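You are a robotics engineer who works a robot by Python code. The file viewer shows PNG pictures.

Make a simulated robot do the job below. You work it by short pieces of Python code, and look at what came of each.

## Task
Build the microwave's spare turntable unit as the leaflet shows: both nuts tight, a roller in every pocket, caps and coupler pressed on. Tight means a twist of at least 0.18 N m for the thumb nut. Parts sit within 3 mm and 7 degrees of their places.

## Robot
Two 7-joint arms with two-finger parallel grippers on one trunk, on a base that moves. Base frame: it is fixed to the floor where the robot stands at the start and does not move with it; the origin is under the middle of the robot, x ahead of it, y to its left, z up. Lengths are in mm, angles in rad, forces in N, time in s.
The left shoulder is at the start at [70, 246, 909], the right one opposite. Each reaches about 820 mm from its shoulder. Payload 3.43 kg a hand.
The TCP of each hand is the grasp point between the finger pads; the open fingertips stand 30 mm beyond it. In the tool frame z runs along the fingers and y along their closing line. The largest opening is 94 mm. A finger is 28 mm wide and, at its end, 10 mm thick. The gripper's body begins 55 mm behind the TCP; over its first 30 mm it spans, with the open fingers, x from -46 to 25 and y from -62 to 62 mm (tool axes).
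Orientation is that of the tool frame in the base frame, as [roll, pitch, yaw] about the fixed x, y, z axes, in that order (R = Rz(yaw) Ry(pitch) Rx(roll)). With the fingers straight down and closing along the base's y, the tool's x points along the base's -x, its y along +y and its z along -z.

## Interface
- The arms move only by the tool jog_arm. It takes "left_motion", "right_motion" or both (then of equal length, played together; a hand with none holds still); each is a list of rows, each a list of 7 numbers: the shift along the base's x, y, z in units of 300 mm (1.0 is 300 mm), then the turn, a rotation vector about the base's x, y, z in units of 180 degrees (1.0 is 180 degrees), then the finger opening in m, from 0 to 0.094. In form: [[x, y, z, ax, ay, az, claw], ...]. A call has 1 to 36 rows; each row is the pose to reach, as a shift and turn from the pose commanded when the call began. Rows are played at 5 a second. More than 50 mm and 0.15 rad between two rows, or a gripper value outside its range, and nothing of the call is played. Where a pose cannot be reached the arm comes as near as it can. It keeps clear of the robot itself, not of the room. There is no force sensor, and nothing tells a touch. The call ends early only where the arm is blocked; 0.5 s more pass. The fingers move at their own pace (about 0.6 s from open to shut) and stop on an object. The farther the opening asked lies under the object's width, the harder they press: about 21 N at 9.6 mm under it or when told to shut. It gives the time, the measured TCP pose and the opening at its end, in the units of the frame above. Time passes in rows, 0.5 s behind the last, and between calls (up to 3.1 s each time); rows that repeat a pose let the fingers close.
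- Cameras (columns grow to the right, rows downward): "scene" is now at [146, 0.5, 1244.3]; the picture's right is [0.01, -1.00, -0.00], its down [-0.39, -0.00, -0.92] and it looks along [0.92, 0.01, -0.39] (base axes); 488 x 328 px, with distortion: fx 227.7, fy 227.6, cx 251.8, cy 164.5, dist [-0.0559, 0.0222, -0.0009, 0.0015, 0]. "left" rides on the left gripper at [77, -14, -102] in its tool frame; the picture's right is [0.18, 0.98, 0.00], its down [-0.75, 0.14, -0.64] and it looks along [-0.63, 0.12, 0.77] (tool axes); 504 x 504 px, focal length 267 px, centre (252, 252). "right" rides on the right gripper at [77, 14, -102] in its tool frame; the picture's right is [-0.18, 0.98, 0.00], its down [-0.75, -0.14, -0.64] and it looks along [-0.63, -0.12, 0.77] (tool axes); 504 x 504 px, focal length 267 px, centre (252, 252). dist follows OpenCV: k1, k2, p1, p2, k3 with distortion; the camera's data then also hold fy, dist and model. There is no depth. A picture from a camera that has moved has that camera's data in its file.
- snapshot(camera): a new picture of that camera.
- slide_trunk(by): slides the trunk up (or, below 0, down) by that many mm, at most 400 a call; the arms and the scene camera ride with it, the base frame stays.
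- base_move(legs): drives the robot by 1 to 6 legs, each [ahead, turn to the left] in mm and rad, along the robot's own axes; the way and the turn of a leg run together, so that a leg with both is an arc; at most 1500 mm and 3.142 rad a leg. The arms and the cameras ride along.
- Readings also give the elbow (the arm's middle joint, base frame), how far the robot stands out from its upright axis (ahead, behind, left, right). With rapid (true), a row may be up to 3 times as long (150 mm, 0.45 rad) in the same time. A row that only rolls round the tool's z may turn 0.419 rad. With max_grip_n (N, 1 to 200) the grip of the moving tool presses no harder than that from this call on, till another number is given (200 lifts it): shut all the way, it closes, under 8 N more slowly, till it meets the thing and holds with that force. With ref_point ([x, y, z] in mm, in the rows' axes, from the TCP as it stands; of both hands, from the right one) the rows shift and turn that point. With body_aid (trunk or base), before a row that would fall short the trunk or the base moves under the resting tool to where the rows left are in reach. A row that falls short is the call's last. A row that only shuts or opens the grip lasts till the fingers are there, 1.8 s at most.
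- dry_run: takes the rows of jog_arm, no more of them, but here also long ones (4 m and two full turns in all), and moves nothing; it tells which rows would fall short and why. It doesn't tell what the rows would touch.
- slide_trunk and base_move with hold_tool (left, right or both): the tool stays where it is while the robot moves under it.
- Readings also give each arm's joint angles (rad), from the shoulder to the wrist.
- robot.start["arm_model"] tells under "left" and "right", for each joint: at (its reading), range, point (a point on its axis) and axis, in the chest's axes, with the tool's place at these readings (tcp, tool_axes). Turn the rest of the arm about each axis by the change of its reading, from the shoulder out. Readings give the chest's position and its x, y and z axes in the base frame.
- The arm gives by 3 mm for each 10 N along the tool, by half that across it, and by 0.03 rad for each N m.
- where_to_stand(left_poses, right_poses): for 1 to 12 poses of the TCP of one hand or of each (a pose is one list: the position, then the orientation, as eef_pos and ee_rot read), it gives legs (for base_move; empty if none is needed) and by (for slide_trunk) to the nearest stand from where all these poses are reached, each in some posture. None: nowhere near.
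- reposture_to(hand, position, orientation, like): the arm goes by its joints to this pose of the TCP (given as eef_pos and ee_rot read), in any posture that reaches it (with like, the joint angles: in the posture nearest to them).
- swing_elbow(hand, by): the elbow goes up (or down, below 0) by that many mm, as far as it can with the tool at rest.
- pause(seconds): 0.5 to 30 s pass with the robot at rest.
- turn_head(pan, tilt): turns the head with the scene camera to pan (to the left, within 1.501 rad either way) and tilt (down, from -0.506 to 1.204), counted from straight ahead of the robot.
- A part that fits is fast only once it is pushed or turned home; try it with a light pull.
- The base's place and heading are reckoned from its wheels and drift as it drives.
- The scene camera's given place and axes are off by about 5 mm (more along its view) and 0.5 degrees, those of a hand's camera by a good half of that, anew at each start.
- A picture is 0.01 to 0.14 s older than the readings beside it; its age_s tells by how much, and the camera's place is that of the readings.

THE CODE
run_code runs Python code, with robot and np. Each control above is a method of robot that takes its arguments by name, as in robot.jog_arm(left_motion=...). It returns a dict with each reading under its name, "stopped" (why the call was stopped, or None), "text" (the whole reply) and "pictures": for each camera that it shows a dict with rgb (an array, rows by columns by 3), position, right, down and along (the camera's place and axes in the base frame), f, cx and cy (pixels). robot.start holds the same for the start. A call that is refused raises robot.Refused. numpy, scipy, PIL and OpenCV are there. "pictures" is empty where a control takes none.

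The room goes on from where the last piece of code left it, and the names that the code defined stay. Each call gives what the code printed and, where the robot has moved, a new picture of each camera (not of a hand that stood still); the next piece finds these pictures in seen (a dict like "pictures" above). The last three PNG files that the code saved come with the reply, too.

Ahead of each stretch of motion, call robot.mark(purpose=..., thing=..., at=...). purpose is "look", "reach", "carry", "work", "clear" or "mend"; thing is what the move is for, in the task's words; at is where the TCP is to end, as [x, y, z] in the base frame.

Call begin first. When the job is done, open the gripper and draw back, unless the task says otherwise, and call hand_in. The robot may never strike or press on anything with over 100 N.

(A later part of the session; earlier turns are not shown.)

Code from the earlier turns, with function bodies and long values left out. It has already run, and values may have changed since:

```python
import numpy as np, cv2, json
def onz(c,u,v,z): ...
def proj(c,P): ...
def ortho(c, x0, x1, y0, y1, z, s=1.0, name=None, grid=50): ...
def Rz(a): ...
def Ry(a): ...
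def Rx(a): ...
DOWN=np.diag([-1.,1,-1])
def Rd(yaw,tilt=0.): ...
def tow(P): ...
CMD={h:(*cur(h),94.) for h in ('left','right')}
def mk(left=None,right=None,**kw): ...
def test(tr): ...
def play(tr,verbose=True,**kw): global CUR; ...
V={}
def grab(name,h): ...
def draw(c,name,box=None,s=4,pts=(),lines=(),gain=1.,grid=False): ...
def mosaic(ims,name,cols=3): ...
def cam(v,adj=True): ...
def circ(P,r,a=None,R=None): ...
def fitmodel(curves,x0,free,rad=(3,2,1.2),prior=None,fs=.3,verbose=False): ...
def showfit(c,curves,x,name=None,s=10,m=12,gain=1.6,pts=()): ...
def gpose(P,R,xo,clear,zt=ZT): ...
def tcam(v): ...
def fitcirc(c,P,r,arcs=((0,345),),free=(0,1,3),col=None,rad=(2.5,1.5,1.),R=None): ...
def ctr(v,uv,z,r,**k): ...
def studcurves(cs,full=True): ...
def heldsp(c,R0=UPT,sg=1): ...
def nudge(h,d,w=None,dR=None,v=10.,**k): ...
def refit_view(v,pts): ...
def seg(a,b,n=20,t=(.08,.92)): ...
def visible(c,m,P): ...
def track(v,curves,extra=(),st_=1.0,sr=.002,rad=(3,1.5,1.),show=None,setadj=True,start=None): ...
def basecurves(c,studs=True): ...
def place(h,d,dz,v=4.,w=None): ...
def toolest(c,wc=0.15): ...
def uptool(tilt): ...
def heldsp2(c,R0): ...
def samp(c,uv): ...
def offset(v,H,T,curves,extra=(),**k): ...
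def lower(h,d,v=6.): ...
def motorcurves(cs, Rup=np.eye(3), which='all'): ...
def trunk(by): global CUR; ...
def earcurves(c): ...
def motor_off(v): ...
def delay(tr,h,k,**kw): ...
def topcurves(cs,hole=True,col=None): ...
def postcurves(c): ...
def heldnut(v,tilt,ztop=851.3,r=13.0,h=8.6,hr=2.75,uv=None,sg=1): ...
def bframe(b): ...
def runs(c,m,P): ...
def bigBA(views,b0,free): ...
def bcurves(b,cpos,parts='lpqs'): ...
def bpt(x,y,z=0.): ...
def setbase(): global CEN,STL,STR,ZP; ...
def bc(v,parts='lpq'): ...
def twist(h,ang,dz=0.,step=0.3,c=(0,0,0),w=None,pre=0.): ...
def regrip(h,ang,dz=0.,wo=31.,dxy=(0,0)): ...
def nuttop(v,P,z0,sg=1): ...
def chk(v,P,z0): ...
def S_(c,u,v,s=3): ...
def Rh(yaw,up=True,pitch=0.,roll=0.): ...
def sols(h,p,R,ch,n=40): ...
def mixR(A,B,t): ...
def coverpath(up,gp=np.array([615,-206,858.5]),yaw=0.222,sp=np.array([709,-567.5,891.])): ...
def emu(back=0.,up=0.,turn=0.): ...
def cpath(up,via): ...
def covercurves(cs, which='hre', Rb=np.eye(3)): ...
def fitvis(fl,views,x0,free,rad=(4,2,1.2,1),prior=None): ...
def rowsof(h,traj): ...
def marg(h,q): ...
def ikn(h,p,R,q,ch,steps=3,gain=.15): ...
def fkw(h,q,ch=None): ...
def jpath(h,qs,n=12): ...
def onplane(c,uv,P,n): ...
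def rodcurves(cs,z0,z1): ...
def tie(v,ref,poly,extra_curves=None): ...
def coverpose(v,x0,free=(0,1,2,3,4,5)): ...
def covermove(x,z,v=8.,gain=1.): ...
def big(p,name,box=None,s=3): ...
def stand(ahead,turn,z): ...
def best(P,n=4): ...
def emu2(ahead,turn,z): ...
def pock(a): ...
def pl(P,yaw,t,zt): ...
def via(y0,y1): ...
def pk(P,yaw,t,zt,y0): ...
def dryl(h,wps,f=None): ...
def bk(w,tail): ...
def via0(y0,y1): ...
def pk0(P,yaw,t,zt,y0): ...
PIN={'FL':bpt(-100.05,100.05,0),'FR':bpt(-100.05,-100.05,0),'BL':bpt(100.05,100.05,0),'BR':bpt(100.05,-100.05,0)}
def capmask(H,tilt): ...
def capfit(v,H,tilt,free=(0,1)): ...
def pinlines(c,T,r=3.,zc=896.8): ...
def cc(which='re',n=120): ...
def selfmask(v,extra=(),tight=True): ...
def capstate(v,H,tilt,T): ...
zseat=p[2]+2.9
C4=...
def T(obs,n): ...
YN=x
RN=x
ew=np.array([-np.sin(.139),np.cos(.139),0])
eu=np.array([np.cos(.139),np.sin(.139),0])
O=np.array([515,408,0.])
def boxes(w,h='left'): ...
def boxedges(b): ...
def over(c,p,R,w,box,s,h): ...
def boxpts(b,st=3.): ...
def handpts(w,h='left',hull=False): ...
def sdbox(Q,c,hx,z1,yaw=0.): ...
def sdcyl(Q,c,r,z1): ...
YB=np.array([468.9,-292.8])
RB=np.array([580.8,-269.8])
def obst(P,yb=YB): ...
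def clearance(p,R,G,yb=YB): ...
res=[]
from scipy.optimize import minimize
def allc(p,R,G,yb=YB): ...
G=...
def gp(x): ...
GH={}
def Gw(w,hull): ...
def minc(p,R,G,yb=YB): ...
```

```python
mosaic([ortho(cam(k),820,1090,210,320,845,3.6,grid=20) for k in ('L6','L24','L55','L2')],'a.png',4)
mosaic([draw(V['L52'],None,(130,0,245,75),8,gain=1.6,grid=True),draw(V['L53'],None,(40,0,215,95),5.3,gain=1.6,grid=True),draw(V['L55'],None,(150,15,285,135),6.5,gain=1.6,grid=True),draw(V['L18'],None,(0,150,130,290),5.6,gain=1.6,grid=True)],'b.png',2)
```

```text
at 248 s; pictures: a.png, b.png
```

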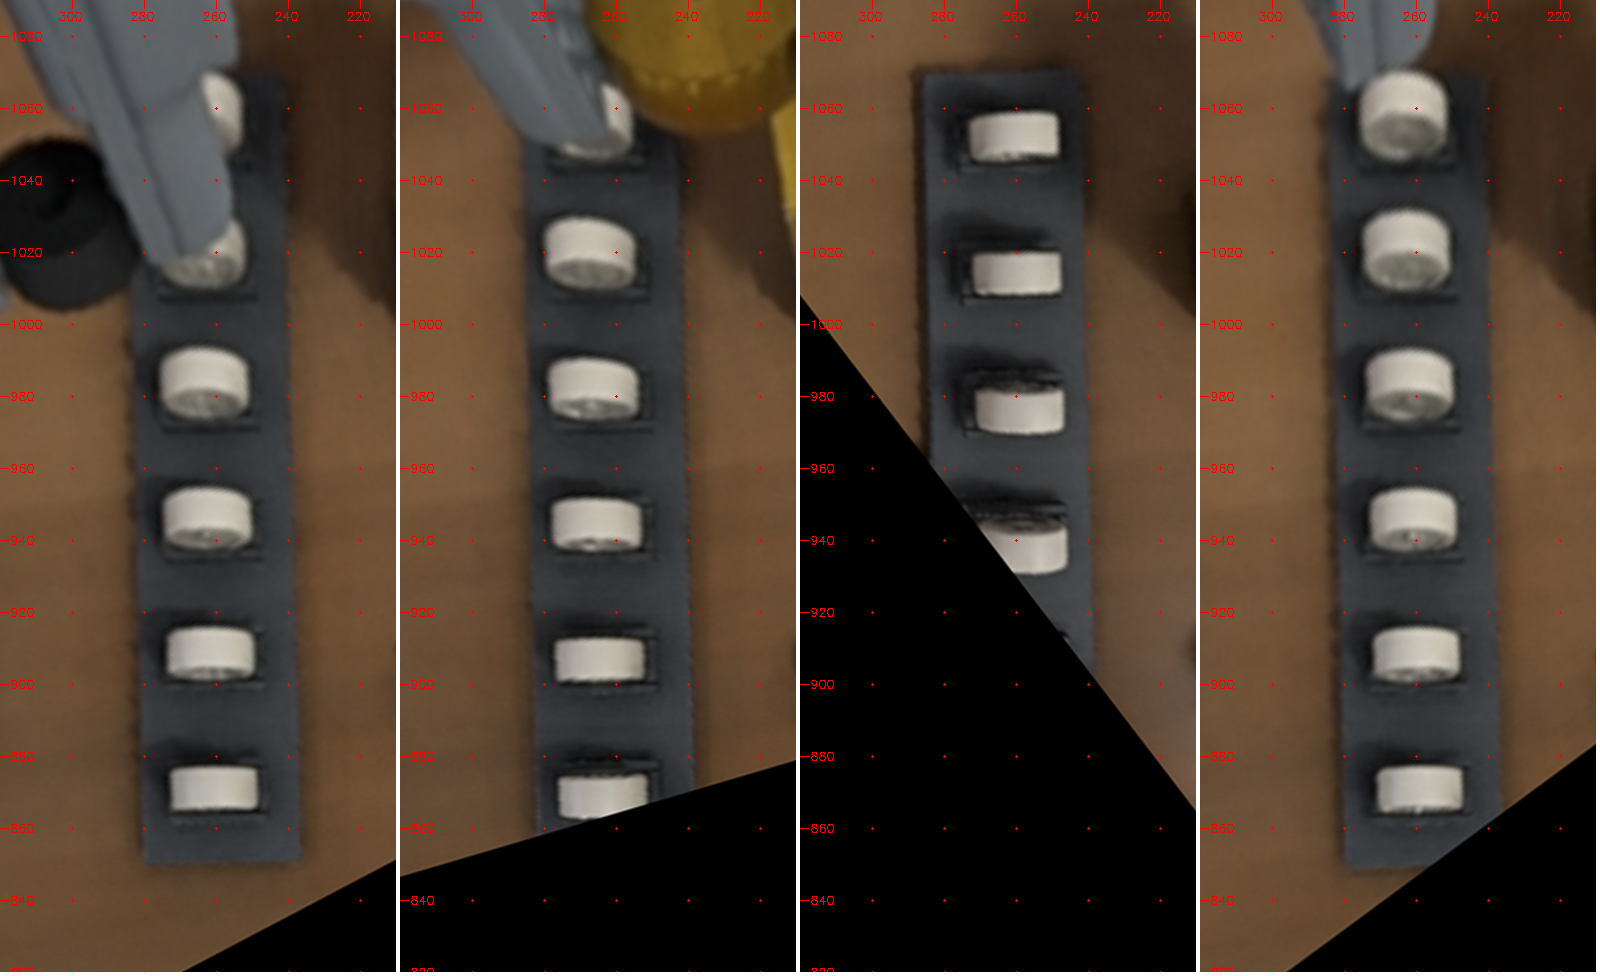

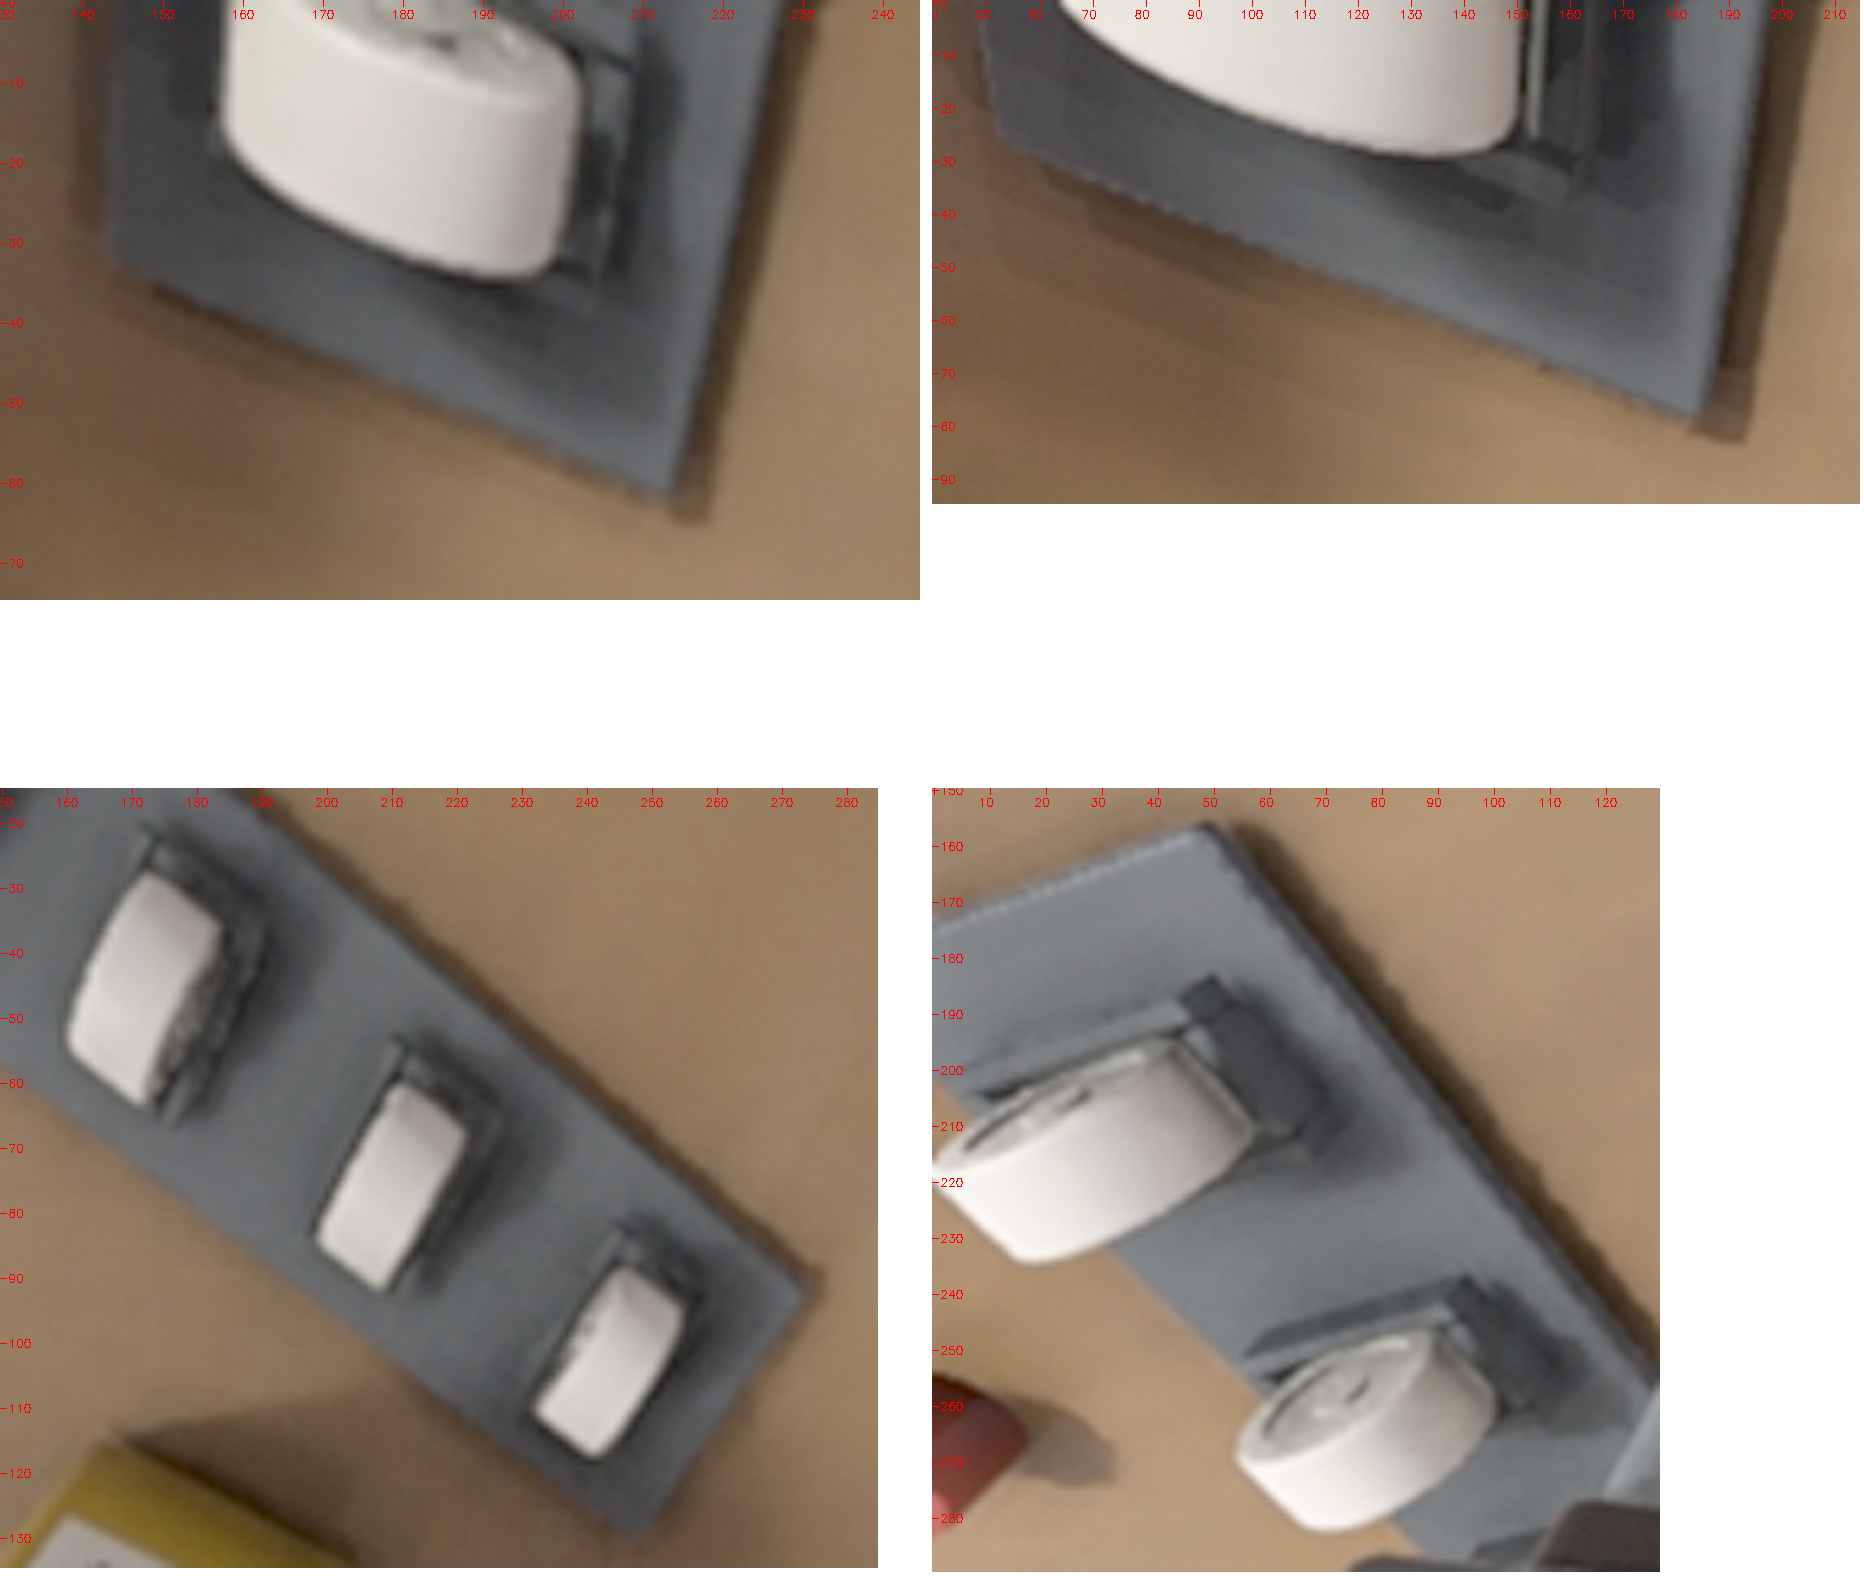

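```python
for t in (-.1,0,.05,.1,.15):
    o=[]
    for yaw in np.arange(.15,.56,.05):
        for xo in np.arange(-8,9.1,1.5):
            p,R,zt,w=gp([yaw,t,0,xo,23]);o.append((minc(p,R,Gw(w,True)),round(yaw,2),xo))
    o.sort(reverse=True);_,yaw,xo=o[0];p,R,zt,w=gp([yaw,t,0,xo,23]);print(t,yaw,xo,round(zt,1),p.round(1),allc(p,R,Gw(w,True)))
p,R,zt,w=gp([.35,0,0,4,23])
for dz in (0,10,20,40,60,80,120,160): print(dz,allc(p+[0,0,dz],R,Gw(w,True))[:4])
```

```text
-0.1 0.3 -6.5 846.8 [1058.6  195.4  877.3] [(5.6, 'body', 'yel'), (5.6, 'box', 'red'), (6.3, 'hull', 'red'), (8.6, 'wrist', 'leaf'), (9.4, 'finger', 'yel'), (12.5, 'body', 'leaf')]
0 0.55 8.5 846.8 [1064.   198.5  876.8] [(3.3, 'body', 'yel'), (5.2, 'box', 'red'), (5.2, 'hull', 'red'), (10.9, 'wrist', 'leaf'), (11.4, 'cam', 'yel'), (11.8, 'cam', 'leaf')]
0.05 0.5 8.5 846.8 [1063.8  198.   877.2] [(2.4, 'body', 'yel'), (8.2, 'cam', 'yel'), (9.4, 'box', 'red'), (9.4, 'hull', 'red'), (10.4, 'body', 'leaf'), (11.3, 'wrist', 'leaf')]
0.1 0.35 8.5 846.8 [1066.   197.9  877.5] [(1.2, 'body', 'yel'), (6.2, 'cam', 'yel'), (8.3, 'body', 'leaf'), (11.5, 'box', 'red'), (11.5, 'hull', 'red'), (13.0, 'wrist', 'leaf')]
0.15 0.15 8.5 846.8 [1069.2  197.8  877.7] [(-0.1, 'body', 'yel'), (4.8, 'cam', 'yel'), (6.9, 'finger', 'yel'), (10.4, 'box', 'red'), (10.4, 'hull', 'red'), (13.6, 'body', 'leaf')]
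0 [(3.3, 'body', 'yel'), (6.4, 'box', 'red'), (6.4, 'hull', 'red'), (9.8, 'wrist', 'leaf')]
10 [(6.9, 'body', 'yel'), (7.7, 'box', 'red'), (7.7, 'hull', 'red'), (10.1, 'body', 'leaf')]
20 [(8.7, 'body', 'yel'), (10.1, 'body', 'leaf'), (14.7, 'wrist', 'leaf'), (15.6, 'hull', 'red')]
40 [(10.1, 'body', 'leaf'), (16.4, 'finger', 'yel'), (19.6, 'wrist', 'leaf'), (20.1, 'finger', 'leaf')]
60 [(10.1, 'body', 'leaf'), (11.2, 'finger', 'leaf'), (16.5, 'finger', 'yel'), (24.5, 'wrist', 'leaf')]
80 [(6.8, 'finger', 'leaf'), (11.0, 'body', 'leaf'), (16.5, 'finger', 'yel'), (21.8, 'hull', 'leaf')]
120 [(8.9, 'finger', 'leaf'), (15.7, 'body', 'leaf'), (20.6, 'hull', 'leaf'), (37.7, 'finger', 'yel')]
160 [(10.1, 'finger', 'leaf'), (20.5, 'body', 'leaf'), (20.7, 'hull', 'leaf'), (52.9, 'box', 'leaf')]
at 248 s; pictures: none, as the robot has not moved
```

```python
T4=-.09;p4,R4,zt,w4=gp([.32,T4,0,-5.3,23]);print(p4,w4,allc(p4,R4,Gw(w4,True)))
p,R,w=CMD['left'];ps=p.copy();ps[2]=zseat
pre={'left':[(ps,R,24)]}
save=CMD['left'];CMD['left']=pre['left'][-1]
wl=[(ps+[-3,5,45],R,28,30),((915,-270,1045),Rd(-.7,.08),40),((965,0,1060),Rd(-.1,0),55),((1020,190,1040),Rd(.25,-.05),66),(p4+[-7,20,115],R4,w4),(p4+[-1,3,60],R4,w4,30),(p4+[0,0,25],R4,w4,25)]
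tr=mk(left=wl);CMD['left']=save;tr['left']=pre['left']+tr['left'];print(test(tr))
for p_,R_,w_ in tr['left'][-14:]: print(p_.round(),allc(p_,R_,Gw(w_,True))[:2])
RF=Rd(-1.2,T4)
print(dryl('left',[(a_[0],a_[1]) for a_ in wl]+[(p4,R4),(p4+[-7,20,115],R4),((965,0,1060),Rd(-.2,0)),((880,-270,1040),Rd(-.8,-.04)),(PIN['FL']+[10,30,100],RF),(PIN['FL']+[0,0,20],RF)]))
```

```text
[1059.043  195.471  877.155] 70 [(5.3, 'body', 'yel'), (5.8, 'box', 'red'), (6.5, 'hull', 'red'), (8.9, 'wrist', 'leaf'), (10.5, 'finger', 'yel'), (12.4, 'body', 'leaf')]
(24, 'every row is in reach')
[ 943. -118. 1053.] [(114.0, 'finger', 'leaf'), (145.3, 'body', 'leaf')]
[ 951.  -74. 1056.] [(105.0, 'finger', 'leaf'), (135.4, 'box', 'leaf')]
[ 959.  -31. 1058.] [(95.8, 'finger', 'leaf'), (123.1, 'box', 'leaf')]
[ 969.   12. 1058.] [(84.6, 'finger', 'leaf'), (108.7, 'box', 'leaf')]
[ 981.   55. 1054.] [(70.5, 'finger', 'leaf'), (91.6, 'box', 'leaf')]
[ 993.   97. 1050.] [(55.9, 'finger', 'leaf'), (73.6, 'box', 'leaf')]
[1005.  139. 1045.] [(39.3, 'finger', 'leaf'), (55.4, 'box', 'leaf')]
[1020.  177. 1035.] [(15.4, 'finger', 'leaf'), (41.8, 'hull', 'leaf')]
[1037.  202. 1012.] [(21.6, 'finger', 'leaf'), (29.5, 'body', 'leaf')]
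[1051.  209.  982.] [(15.4, 'finger', 'yel'), (22.1, 'finger', 'leaf')]
[1056.  204.  954.] [(5.6, 'finger', 'yel'), (15.4, 'finger', 'leaf')]
[1058.  198.  927.] [(8.2, 'finger', 'yel'), (13.3, 'body', 'leaf')]
[1059.  196.  910.] [(9.9, 'finger', 'yel'), (11.4, 'body', 'leaf')]
[1059.  195.  902.] [(10.5, 'finger', 'yel'), (10.8, 'body', 'leaf')]
every row is in reach
at 248 s; pictures: scene
```

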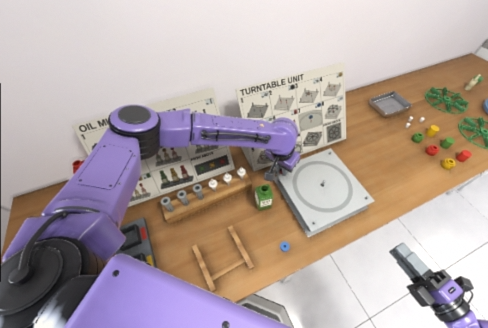

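```python
CMD['left']=pre['left'][-1]
wl=[(ps+[-3,5,45],R,28,30),((915,-270,1045),Rd(-.7,.08),40),((965,0,1060),Rd(-.1,0),55),((1010,205,1048),Rd(.25,-.05),66),((1060,214,1000),R4,w4,35)]
tr=mk(left=wl);CMD['left']=save;tr['left']=pre['left']+tr['left'];print(test(tr))
print([allc(p_,R_,Gw(w_,True))[0] for p_,R_,w_ in tr['left'][-7:]])
robot.mark(purpose='clear',thing='red cap',at=[float(x) for x in tr['left'][3][0]])
play({'left':pre['left']},verbose=False)
robot.mark(purpose='reach',thing='red cap',at=[float(x) for x in p4])
play({'left':tr['left'][1:]});grab('L62','left');grab('S11','scene');grab('R49','right')
c=cam('L62');draw(c,'a.png',(0,0,504,330),3.3,gain=1.5,lines=[proj(c,circ(YN[:3],YN[3])),proj(c,circ(RN[:3],RN[3])),proj(c,circ([*C4,853.3],8))])
mosaic([draw(V['S11'],None,(255,135,395,250),6),draw(V['R49'],None,(260,60,350,230),4.5)],'b.png',2)
```

```text
(22, 'every row is in reach')
[(67.0, 'finger', 'leaf'), (57.2, 'finger', 'leaf'), (40.5, 'finger', 'leaf'), (29.9, 'finger', 'leaf'), (30.2, 'finger', 'leaf'), (26.0, 'finger', 'leaf'), (26.1, 'finger', 'leaf')]
left pos [1060.4  214.1  998.7] err [ 0.4  0.1 -1.3] rot err [-0.002  0.003 -0.   ] w 70.1 q [1.915, 1.936, 1.171, 1.459, -1.025, -1.901, 1.129] elbow [748.3, 259.1, 1222.7] chest z 1258.7 t 254.2
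at 254 s; pictures: scene, left, a.png, b.png
```

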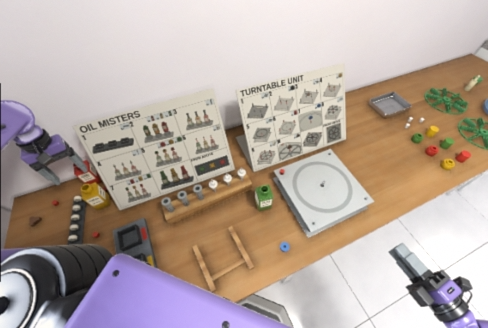

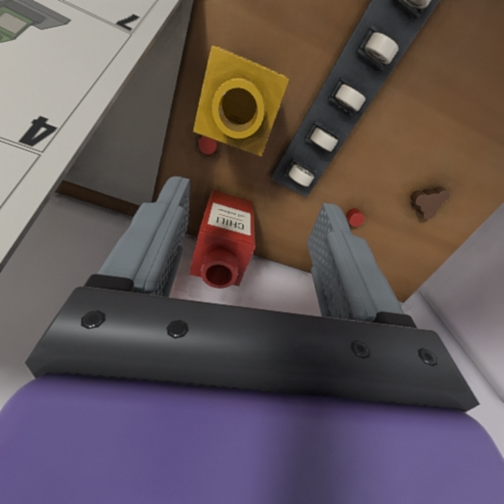

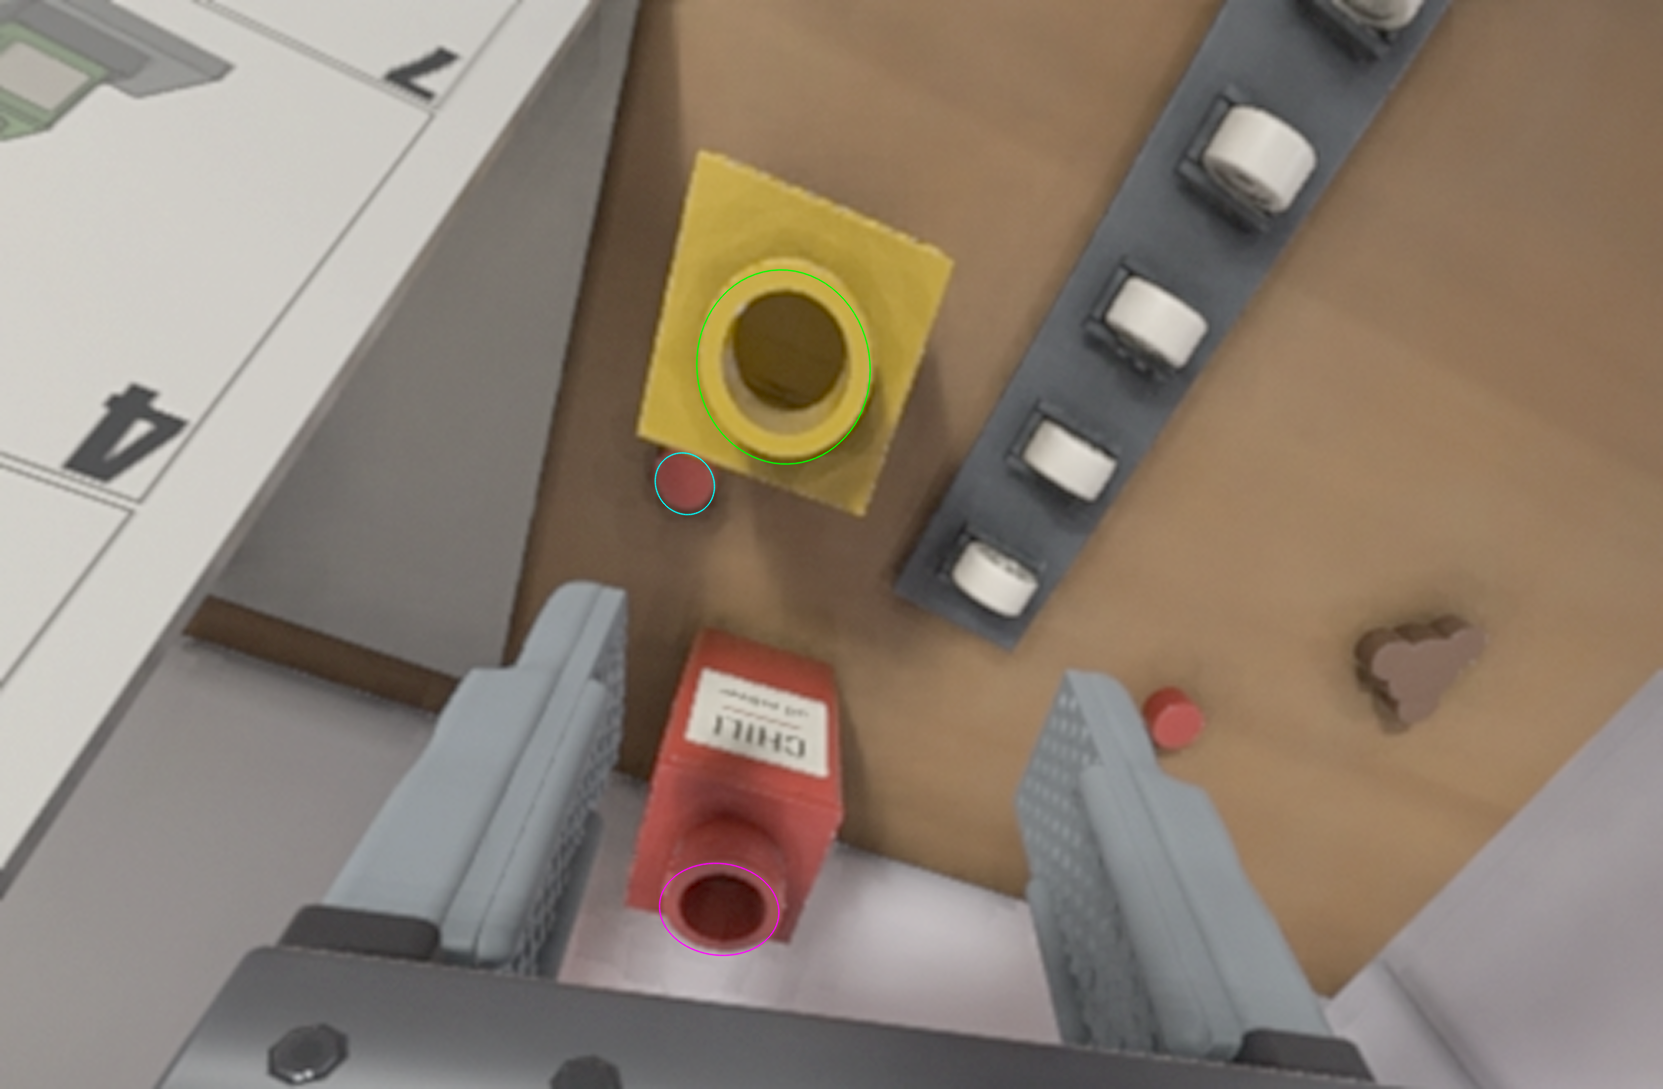

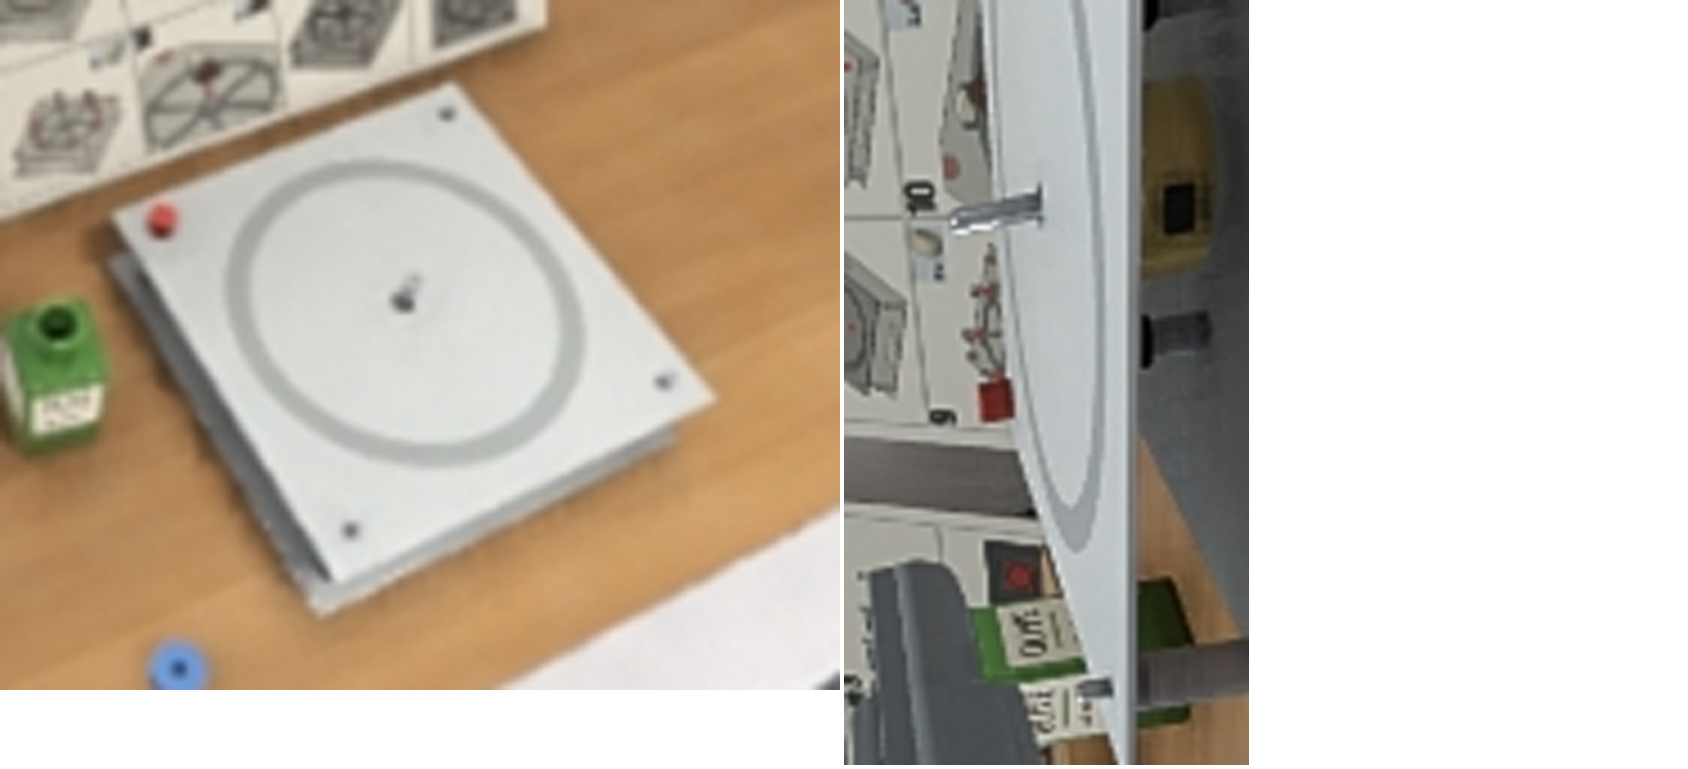

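```python
c=cam('L62')
cv=topcurves([c]);xy,_=fitmodel(cv,[YN[0]-1,YN[1],946.1,13.9,10.3],[0,1,3,4],verbose=True);print('yellow',xy.round(1),tow(xy[:3]).round(1))
cv2_=topcurves([c]);xr,_=fitmodel(cv2_,[*onz(c,218.3,274.3,946.1),13.9,10.3],[0,1,3,4],verbose=True);print('red',xr.round(1),tow(xr[:3]).round(1))
xr2,_=fitmodel(topcurves([c,cam('L52')]),xr,[0,1,2],verbose=True);print('red 2 views',xr2.round(1),tow(xr2[:3]).round(1))
xy2,_=fitmodel(topcurves([c,cam('L55')]),xy,[0,1,2],verbose=True);print('yellow 2 views',xy2.round(1),tow(xy2[:3]).round(1))
xc,cvc=fitcirc(c,[*C4,853.3],7.9,((180,220),),(0,1));print('cap',xc,tow(xc[:3]))
print('shoulders',[tow(onz(c,*uv,928)).round(1) for uv in ((212,46),(288.5,79.5),(261.5,155.7),(193.2,131.3))])
# leaflet edge (lower rim of the left side face) in two views
n_=np.array([.866,-.5]);pn=.866*eu+np.array([0,0,-.5]);P0=O+409.8*eu+[0,0,843.8]
print('leaf edge',[tow(onplane(c,uv,P0,pn)).round(1) for uv in ((178,0),(120,92),(60,180),(0,262))])
mosaic([showfit(c,cv,xy,None,8),showfit(c,cv2_,xr,None,10),showfit(c,cvc,xc,None,14)],'a.png',3)
```

```text
rms 0.259 med 0.184
yellow [1018.7  182.8  946.1   13.9   10.3] [ 467.6 -292.8  946.1]
rms 0.226 med 0.049
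red [1125.5  221.3  946.1   13.7   10.2] [ 578.8 -269.4  946.1]
rms 0.333 med 0.18
red 2 views [1126.2  221.9  945.9   13.7   10.2] [ 579.6 -269.   945.9]
rms 0.409 med 0.204
yellow 2 views [1018.8  182.9  945.6   13.9   10.3] [ 467.8 -292.8  945.6]
cap [1067.302  173.817  853.3      7.9  ] [ 514.528 -308.448  853.3  ]
shoulders [array([ 446.5, -315. ,  928. ]), array([ 445.6, -271.1,  928. ]), array([ 489.2, -269.6,  928. ]), array([ 490.6, -314.2,  928. ])]
leaf edge [array([ 431.8, -346.1,  882. ]), array([ 478.1, -345.6,  962. ]), array([ 504.9, -346.6, 1008.5]), array([ 521.9, -348.1, 1038. ])]
at 254 s; pictures: a.png
```

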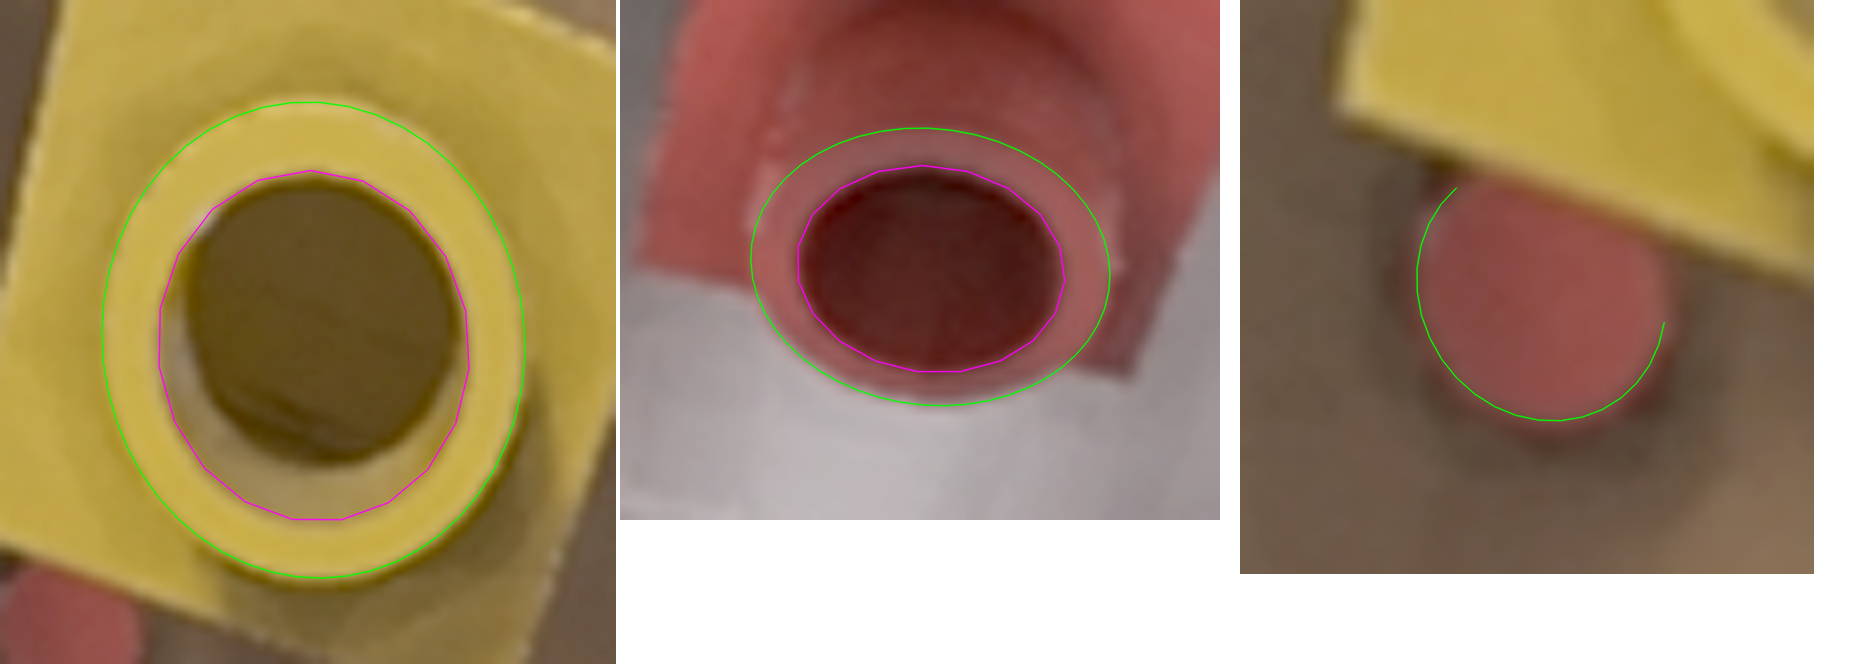

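```python
C4=np.array([1067.9,174.1]);YB[:]=[468.1,-292.8];RB[:]=[579.7,-269.5]
p4,R4,zt,w4=gp([.32,T4,0,-5.3,23]);print(p4)
tr=mk(left=[(p4+[5,8,75],R4,w4,25),(p4+[2,1,40],R4,w4,18),(p4+[0,0,24],R4,w4,14)]);print(test(tr),[allc(p_,R_,Gw(w_,True))[0] for p_,R_,w_ in tr['left']])
play(tr);grab('L63','left');c=cam('L63')
YN0=O+468.1*eu-292.8*ew+[0,0,946.]
cv=topcurves([c]);xy,_=fitmodel(cv,[*YN0,13.9,10.3],[0,1,2],verbose=True,rad=(8,4,2,1.2));print('yellow',xy.round(1),(xy[:3]-YN0).round(1))
draw(c,'a.png',(0,0,504,330),3.3,gain=1.5,lines=[proj(c,circ(YN0,13.9)),proj(c,circ(O+579.7*eu-269.5*ew+[0,0,946],13.9)),proj(c,circ([*C4,853.3],8))])
```

```text
[1058.214  195.12   877.155]
(8, 'every row is in reach') [(24.3, 'finger', 'leaf'), (19.9, 'finger', 'leaf'), (12.9, 'finger', 'yel'), (12.2, 'finger', 'yel'), (11.7, 'finger', 'yel'), (11.2, 'body', 'leaf'), (10.7, 'body', 'leaf'), (10.6, 'body', 'leaf')]
left pos [1058.7  195.6  902.1] err [0.5 0.5 0.9] rot err [-0.003  0.004 -0.   ] w 70.1 q [1.916, 1.831, 0.85, 1.389, -1.103, -1.492, 0.976] elbow [771.8, 248.2, 1220.6] chest z 1255.7 t 256.2
rms 0.334 med 0.09
yellow [1019.1  183.7  946.2   13.9   10.3] [-0.1  0.8  0.2]
at 256 s; pictures: scene, left, a.png
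```

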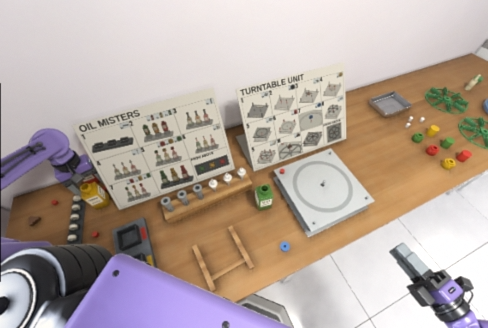

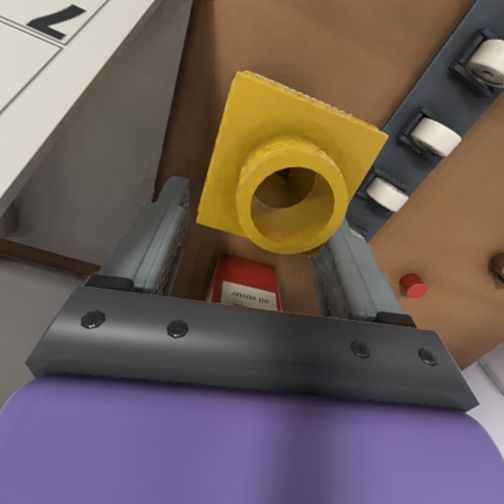

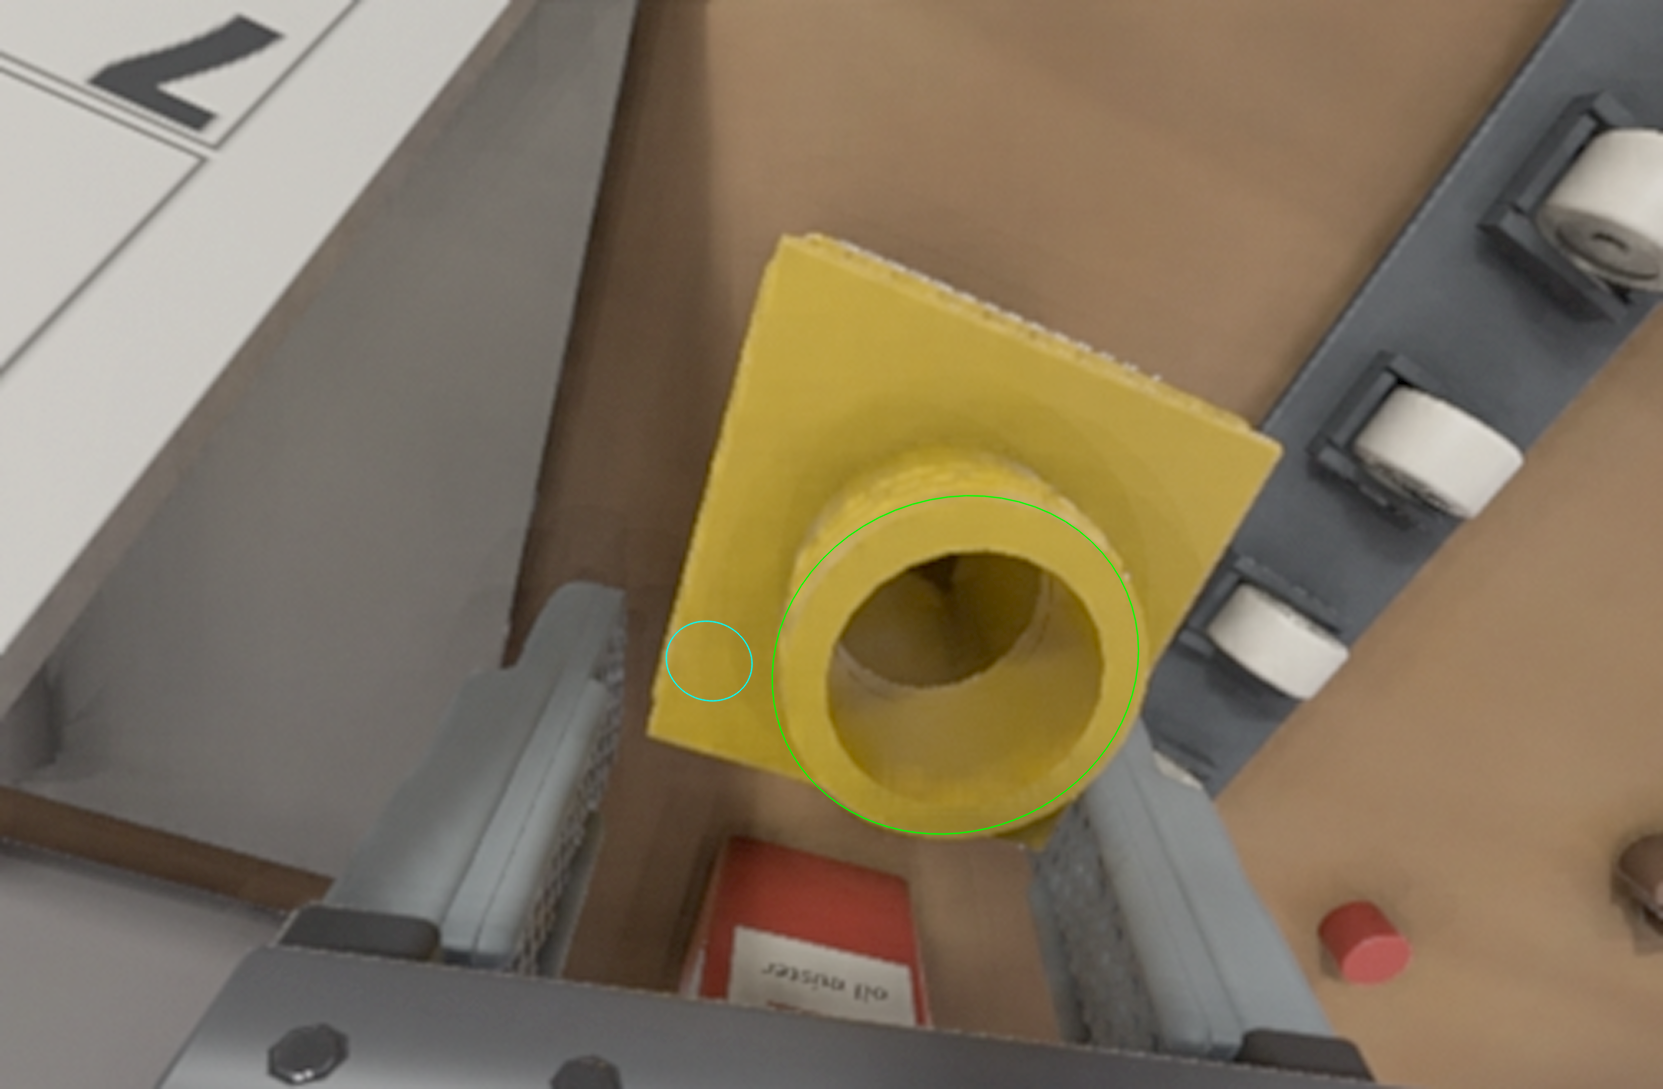

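```python
tr=mk(left=[(p4+[0,0,-.7],R4,w4,9)]);play(tr);grab('L64','left');grab('S12','scene');c=cam('L64')
cv=topcurves([c]);xy,_=fitmodel(cv,[*YN0,13.9,10.3],[0,1,2],verbose=True,rad=(8,4,2,1.2));print('yellow',xy.round(1),(xy[:3]-YN0).round(1))
p,R=toolest(V['L64']);print(allc(p,R,Gw(70,True)),'tip',(p+R@[-5.3,0,30])[2])
draw(c,'a.png',(0,0,504,330),2.5,gain=1.5,lines=[proj(c,circ(YN0,13.9)),proj(c,circ([*C4,853.3],8))]);draw(V['S12'],'b.png',(20,120,140,240),7,gain=1.3)
```

```text
left pos [1058.4  195.1  877.3] err [ 0.2 -0.   0.8] rot err [-0.003  0.004 -0.   ] w 70.1 q [1.915, 1.782, 0.752, 1.347, -1.086, -1.379, 0.918] elbow [782.0, 244.1, 1223.5] chest z 1255.7 t 257.5
rms 0.211 med 0.056
yellow [1019.5  183.4  945.7   13.9   10.3] [ 0.3  0.6 -0.3]
[(5.2, 'box', 'red'), (5.6, 'body', 'yel'), (6.0, 'hull', 'red'), (9.0, 'wrist', 'leaf'), (10.7, 'finger', 'yel'), (12.3, 'body', 'leaf')] tip 846.9731493879266
at 257 s; pictures: scene, left, a.png, b.png
```

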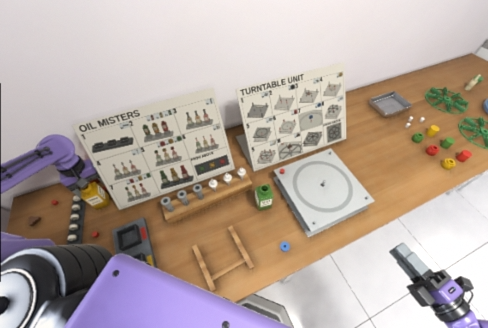

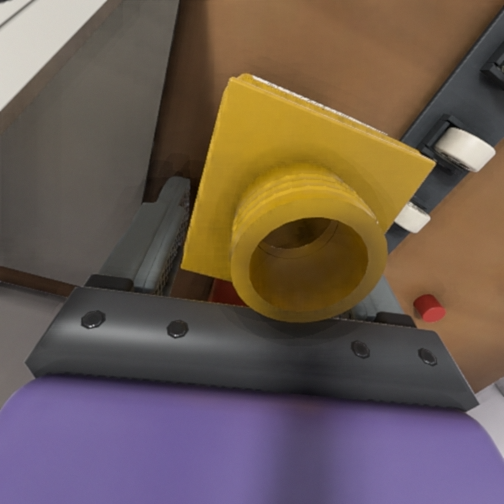

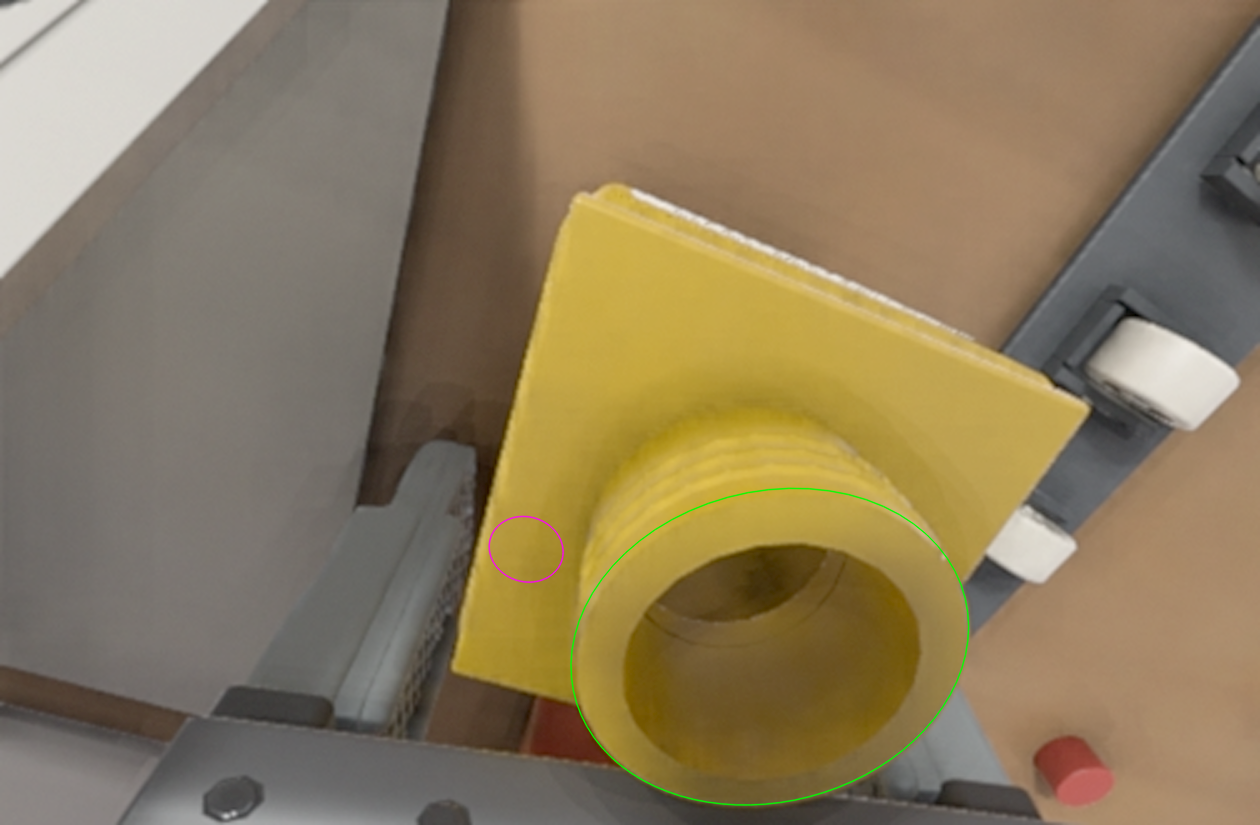

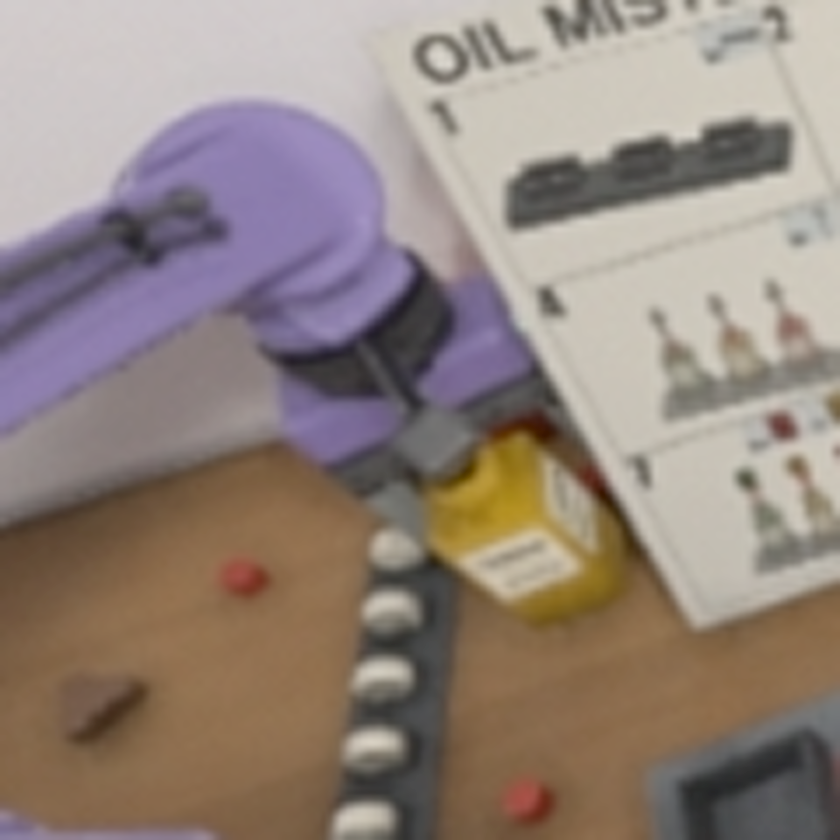

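```python
p,R,w=CMD['left'];play({'left':[(p,R,0)]},max_grip_n=25);grab('L65','left')
p_,R_=toolest(V['L65']);print('tip',(p_+R_@[-5.3,0,30])[2])
```

```text
left pos [1058.4  195.3  877.2] err [0.2 0.2 0.7] rot err [ 0.002  0.004 -0.001] w 15.0 q [1.913, 1.782, 0.754, 1.349, -1.093, -1.377, 0.923] elbow [778.2, 240.2, 1224.0] chest z 1255.7 t 258.2
tip 846.6954781410236
at 258 s; pictures: scene, left
```

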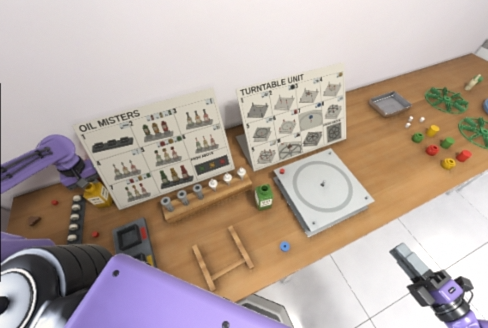

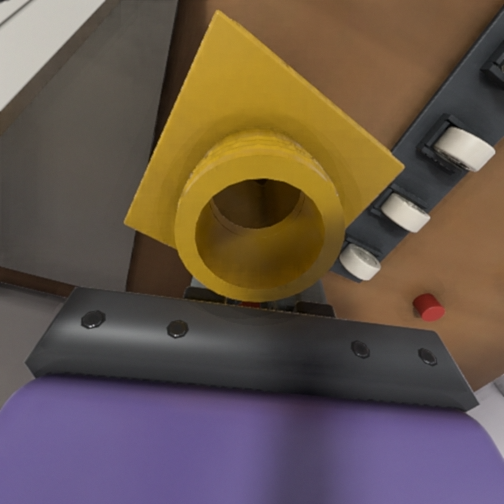

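```python
c=cam('L65');grab('S13','scene')
def neckc(x):
    Rm=Ry(x[3])@Rx(x[4]);return [(c,circ(x[:3],13.9,np.linspace(0,2*np.pi,60),Rm),None,1),(c,circ(x[:3],10.3,np.linspace(0,2*np.pi,40),Rm),None,1)]
x,_=fitmodel(neckc,[*onz(c,259,226,946),0,0],[0,1,2],rad=(8,4,2,1.2),verbose=True);x,_=fitmodel(neckc,x,range(5),rad=(2,1.2),verbose=True);print(x.round(3),tow(x[:3]).round(1))
cs=[tow(onz(c,*uv,928)) for uv in ((220,10),(404,165),(124,222))];print(np.round(cs,1));print('edges',np.linalg.norm(cs[1]-cs[0]),np.linalg.norm(cs[2]-cs[0]),np.degrees(np.arctan2(*(cs[2]-cs[0])[1::-1])),np.degrees(np.arctan2(*(cs[1]-cs[0])[1::-1])),'centre',(cs[1]+cs[2])/2)
print([ (w,allc(*toolest(V['L64']),Gw(w,True))[:2]) for w in (70,60,50,40,30,16)])
mosaic([draw(c,None,(100,0,420,320),2.7,gain=1.4,lines=[proj(a_,b_) for a_,b_,_,_ in neckc(x)]),draw(V['S13'],None,(60,150,130,220),12,gain=1.3)],'a.png',2)
```

```text
rms 0.34 med 0.0
rms 0.336 med 0.015
[1015.92   171.454  944.95     0.022   -0.01 ] [ 463.3 -303.7  944.9]
[[ 438.7 -319.3  928. ]
 [ 448.  -277.   928. ]
 [ 481.6 -329.2  928. ]]
edges 43.3185806823977 43.96931373678692 -12.950909920095866 77.56763220949658 centre [ 464.802 -303.117  928.   ]
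[(70, [(5.2, 'box', 'red'), (5.6, 'body', 'yel')]), (60, [(5.2, 'box', 'red'), (5.6, 'body', 'yel')]), (50, [(5.2, 'box', 'red'), (5.2, 'finger', 'yel')]), (40, [(0.3, 'finger', 'yel'), (5.2, 'box', 'red')]), (30, [(-1.7, 'finger', 'yel'), (5.2, 'box', 'red')]), (16, [(-1.4, 'finger', 'yel'), (5.2, 'box', 'red')])]
at 258 s; pictures: a.png
```

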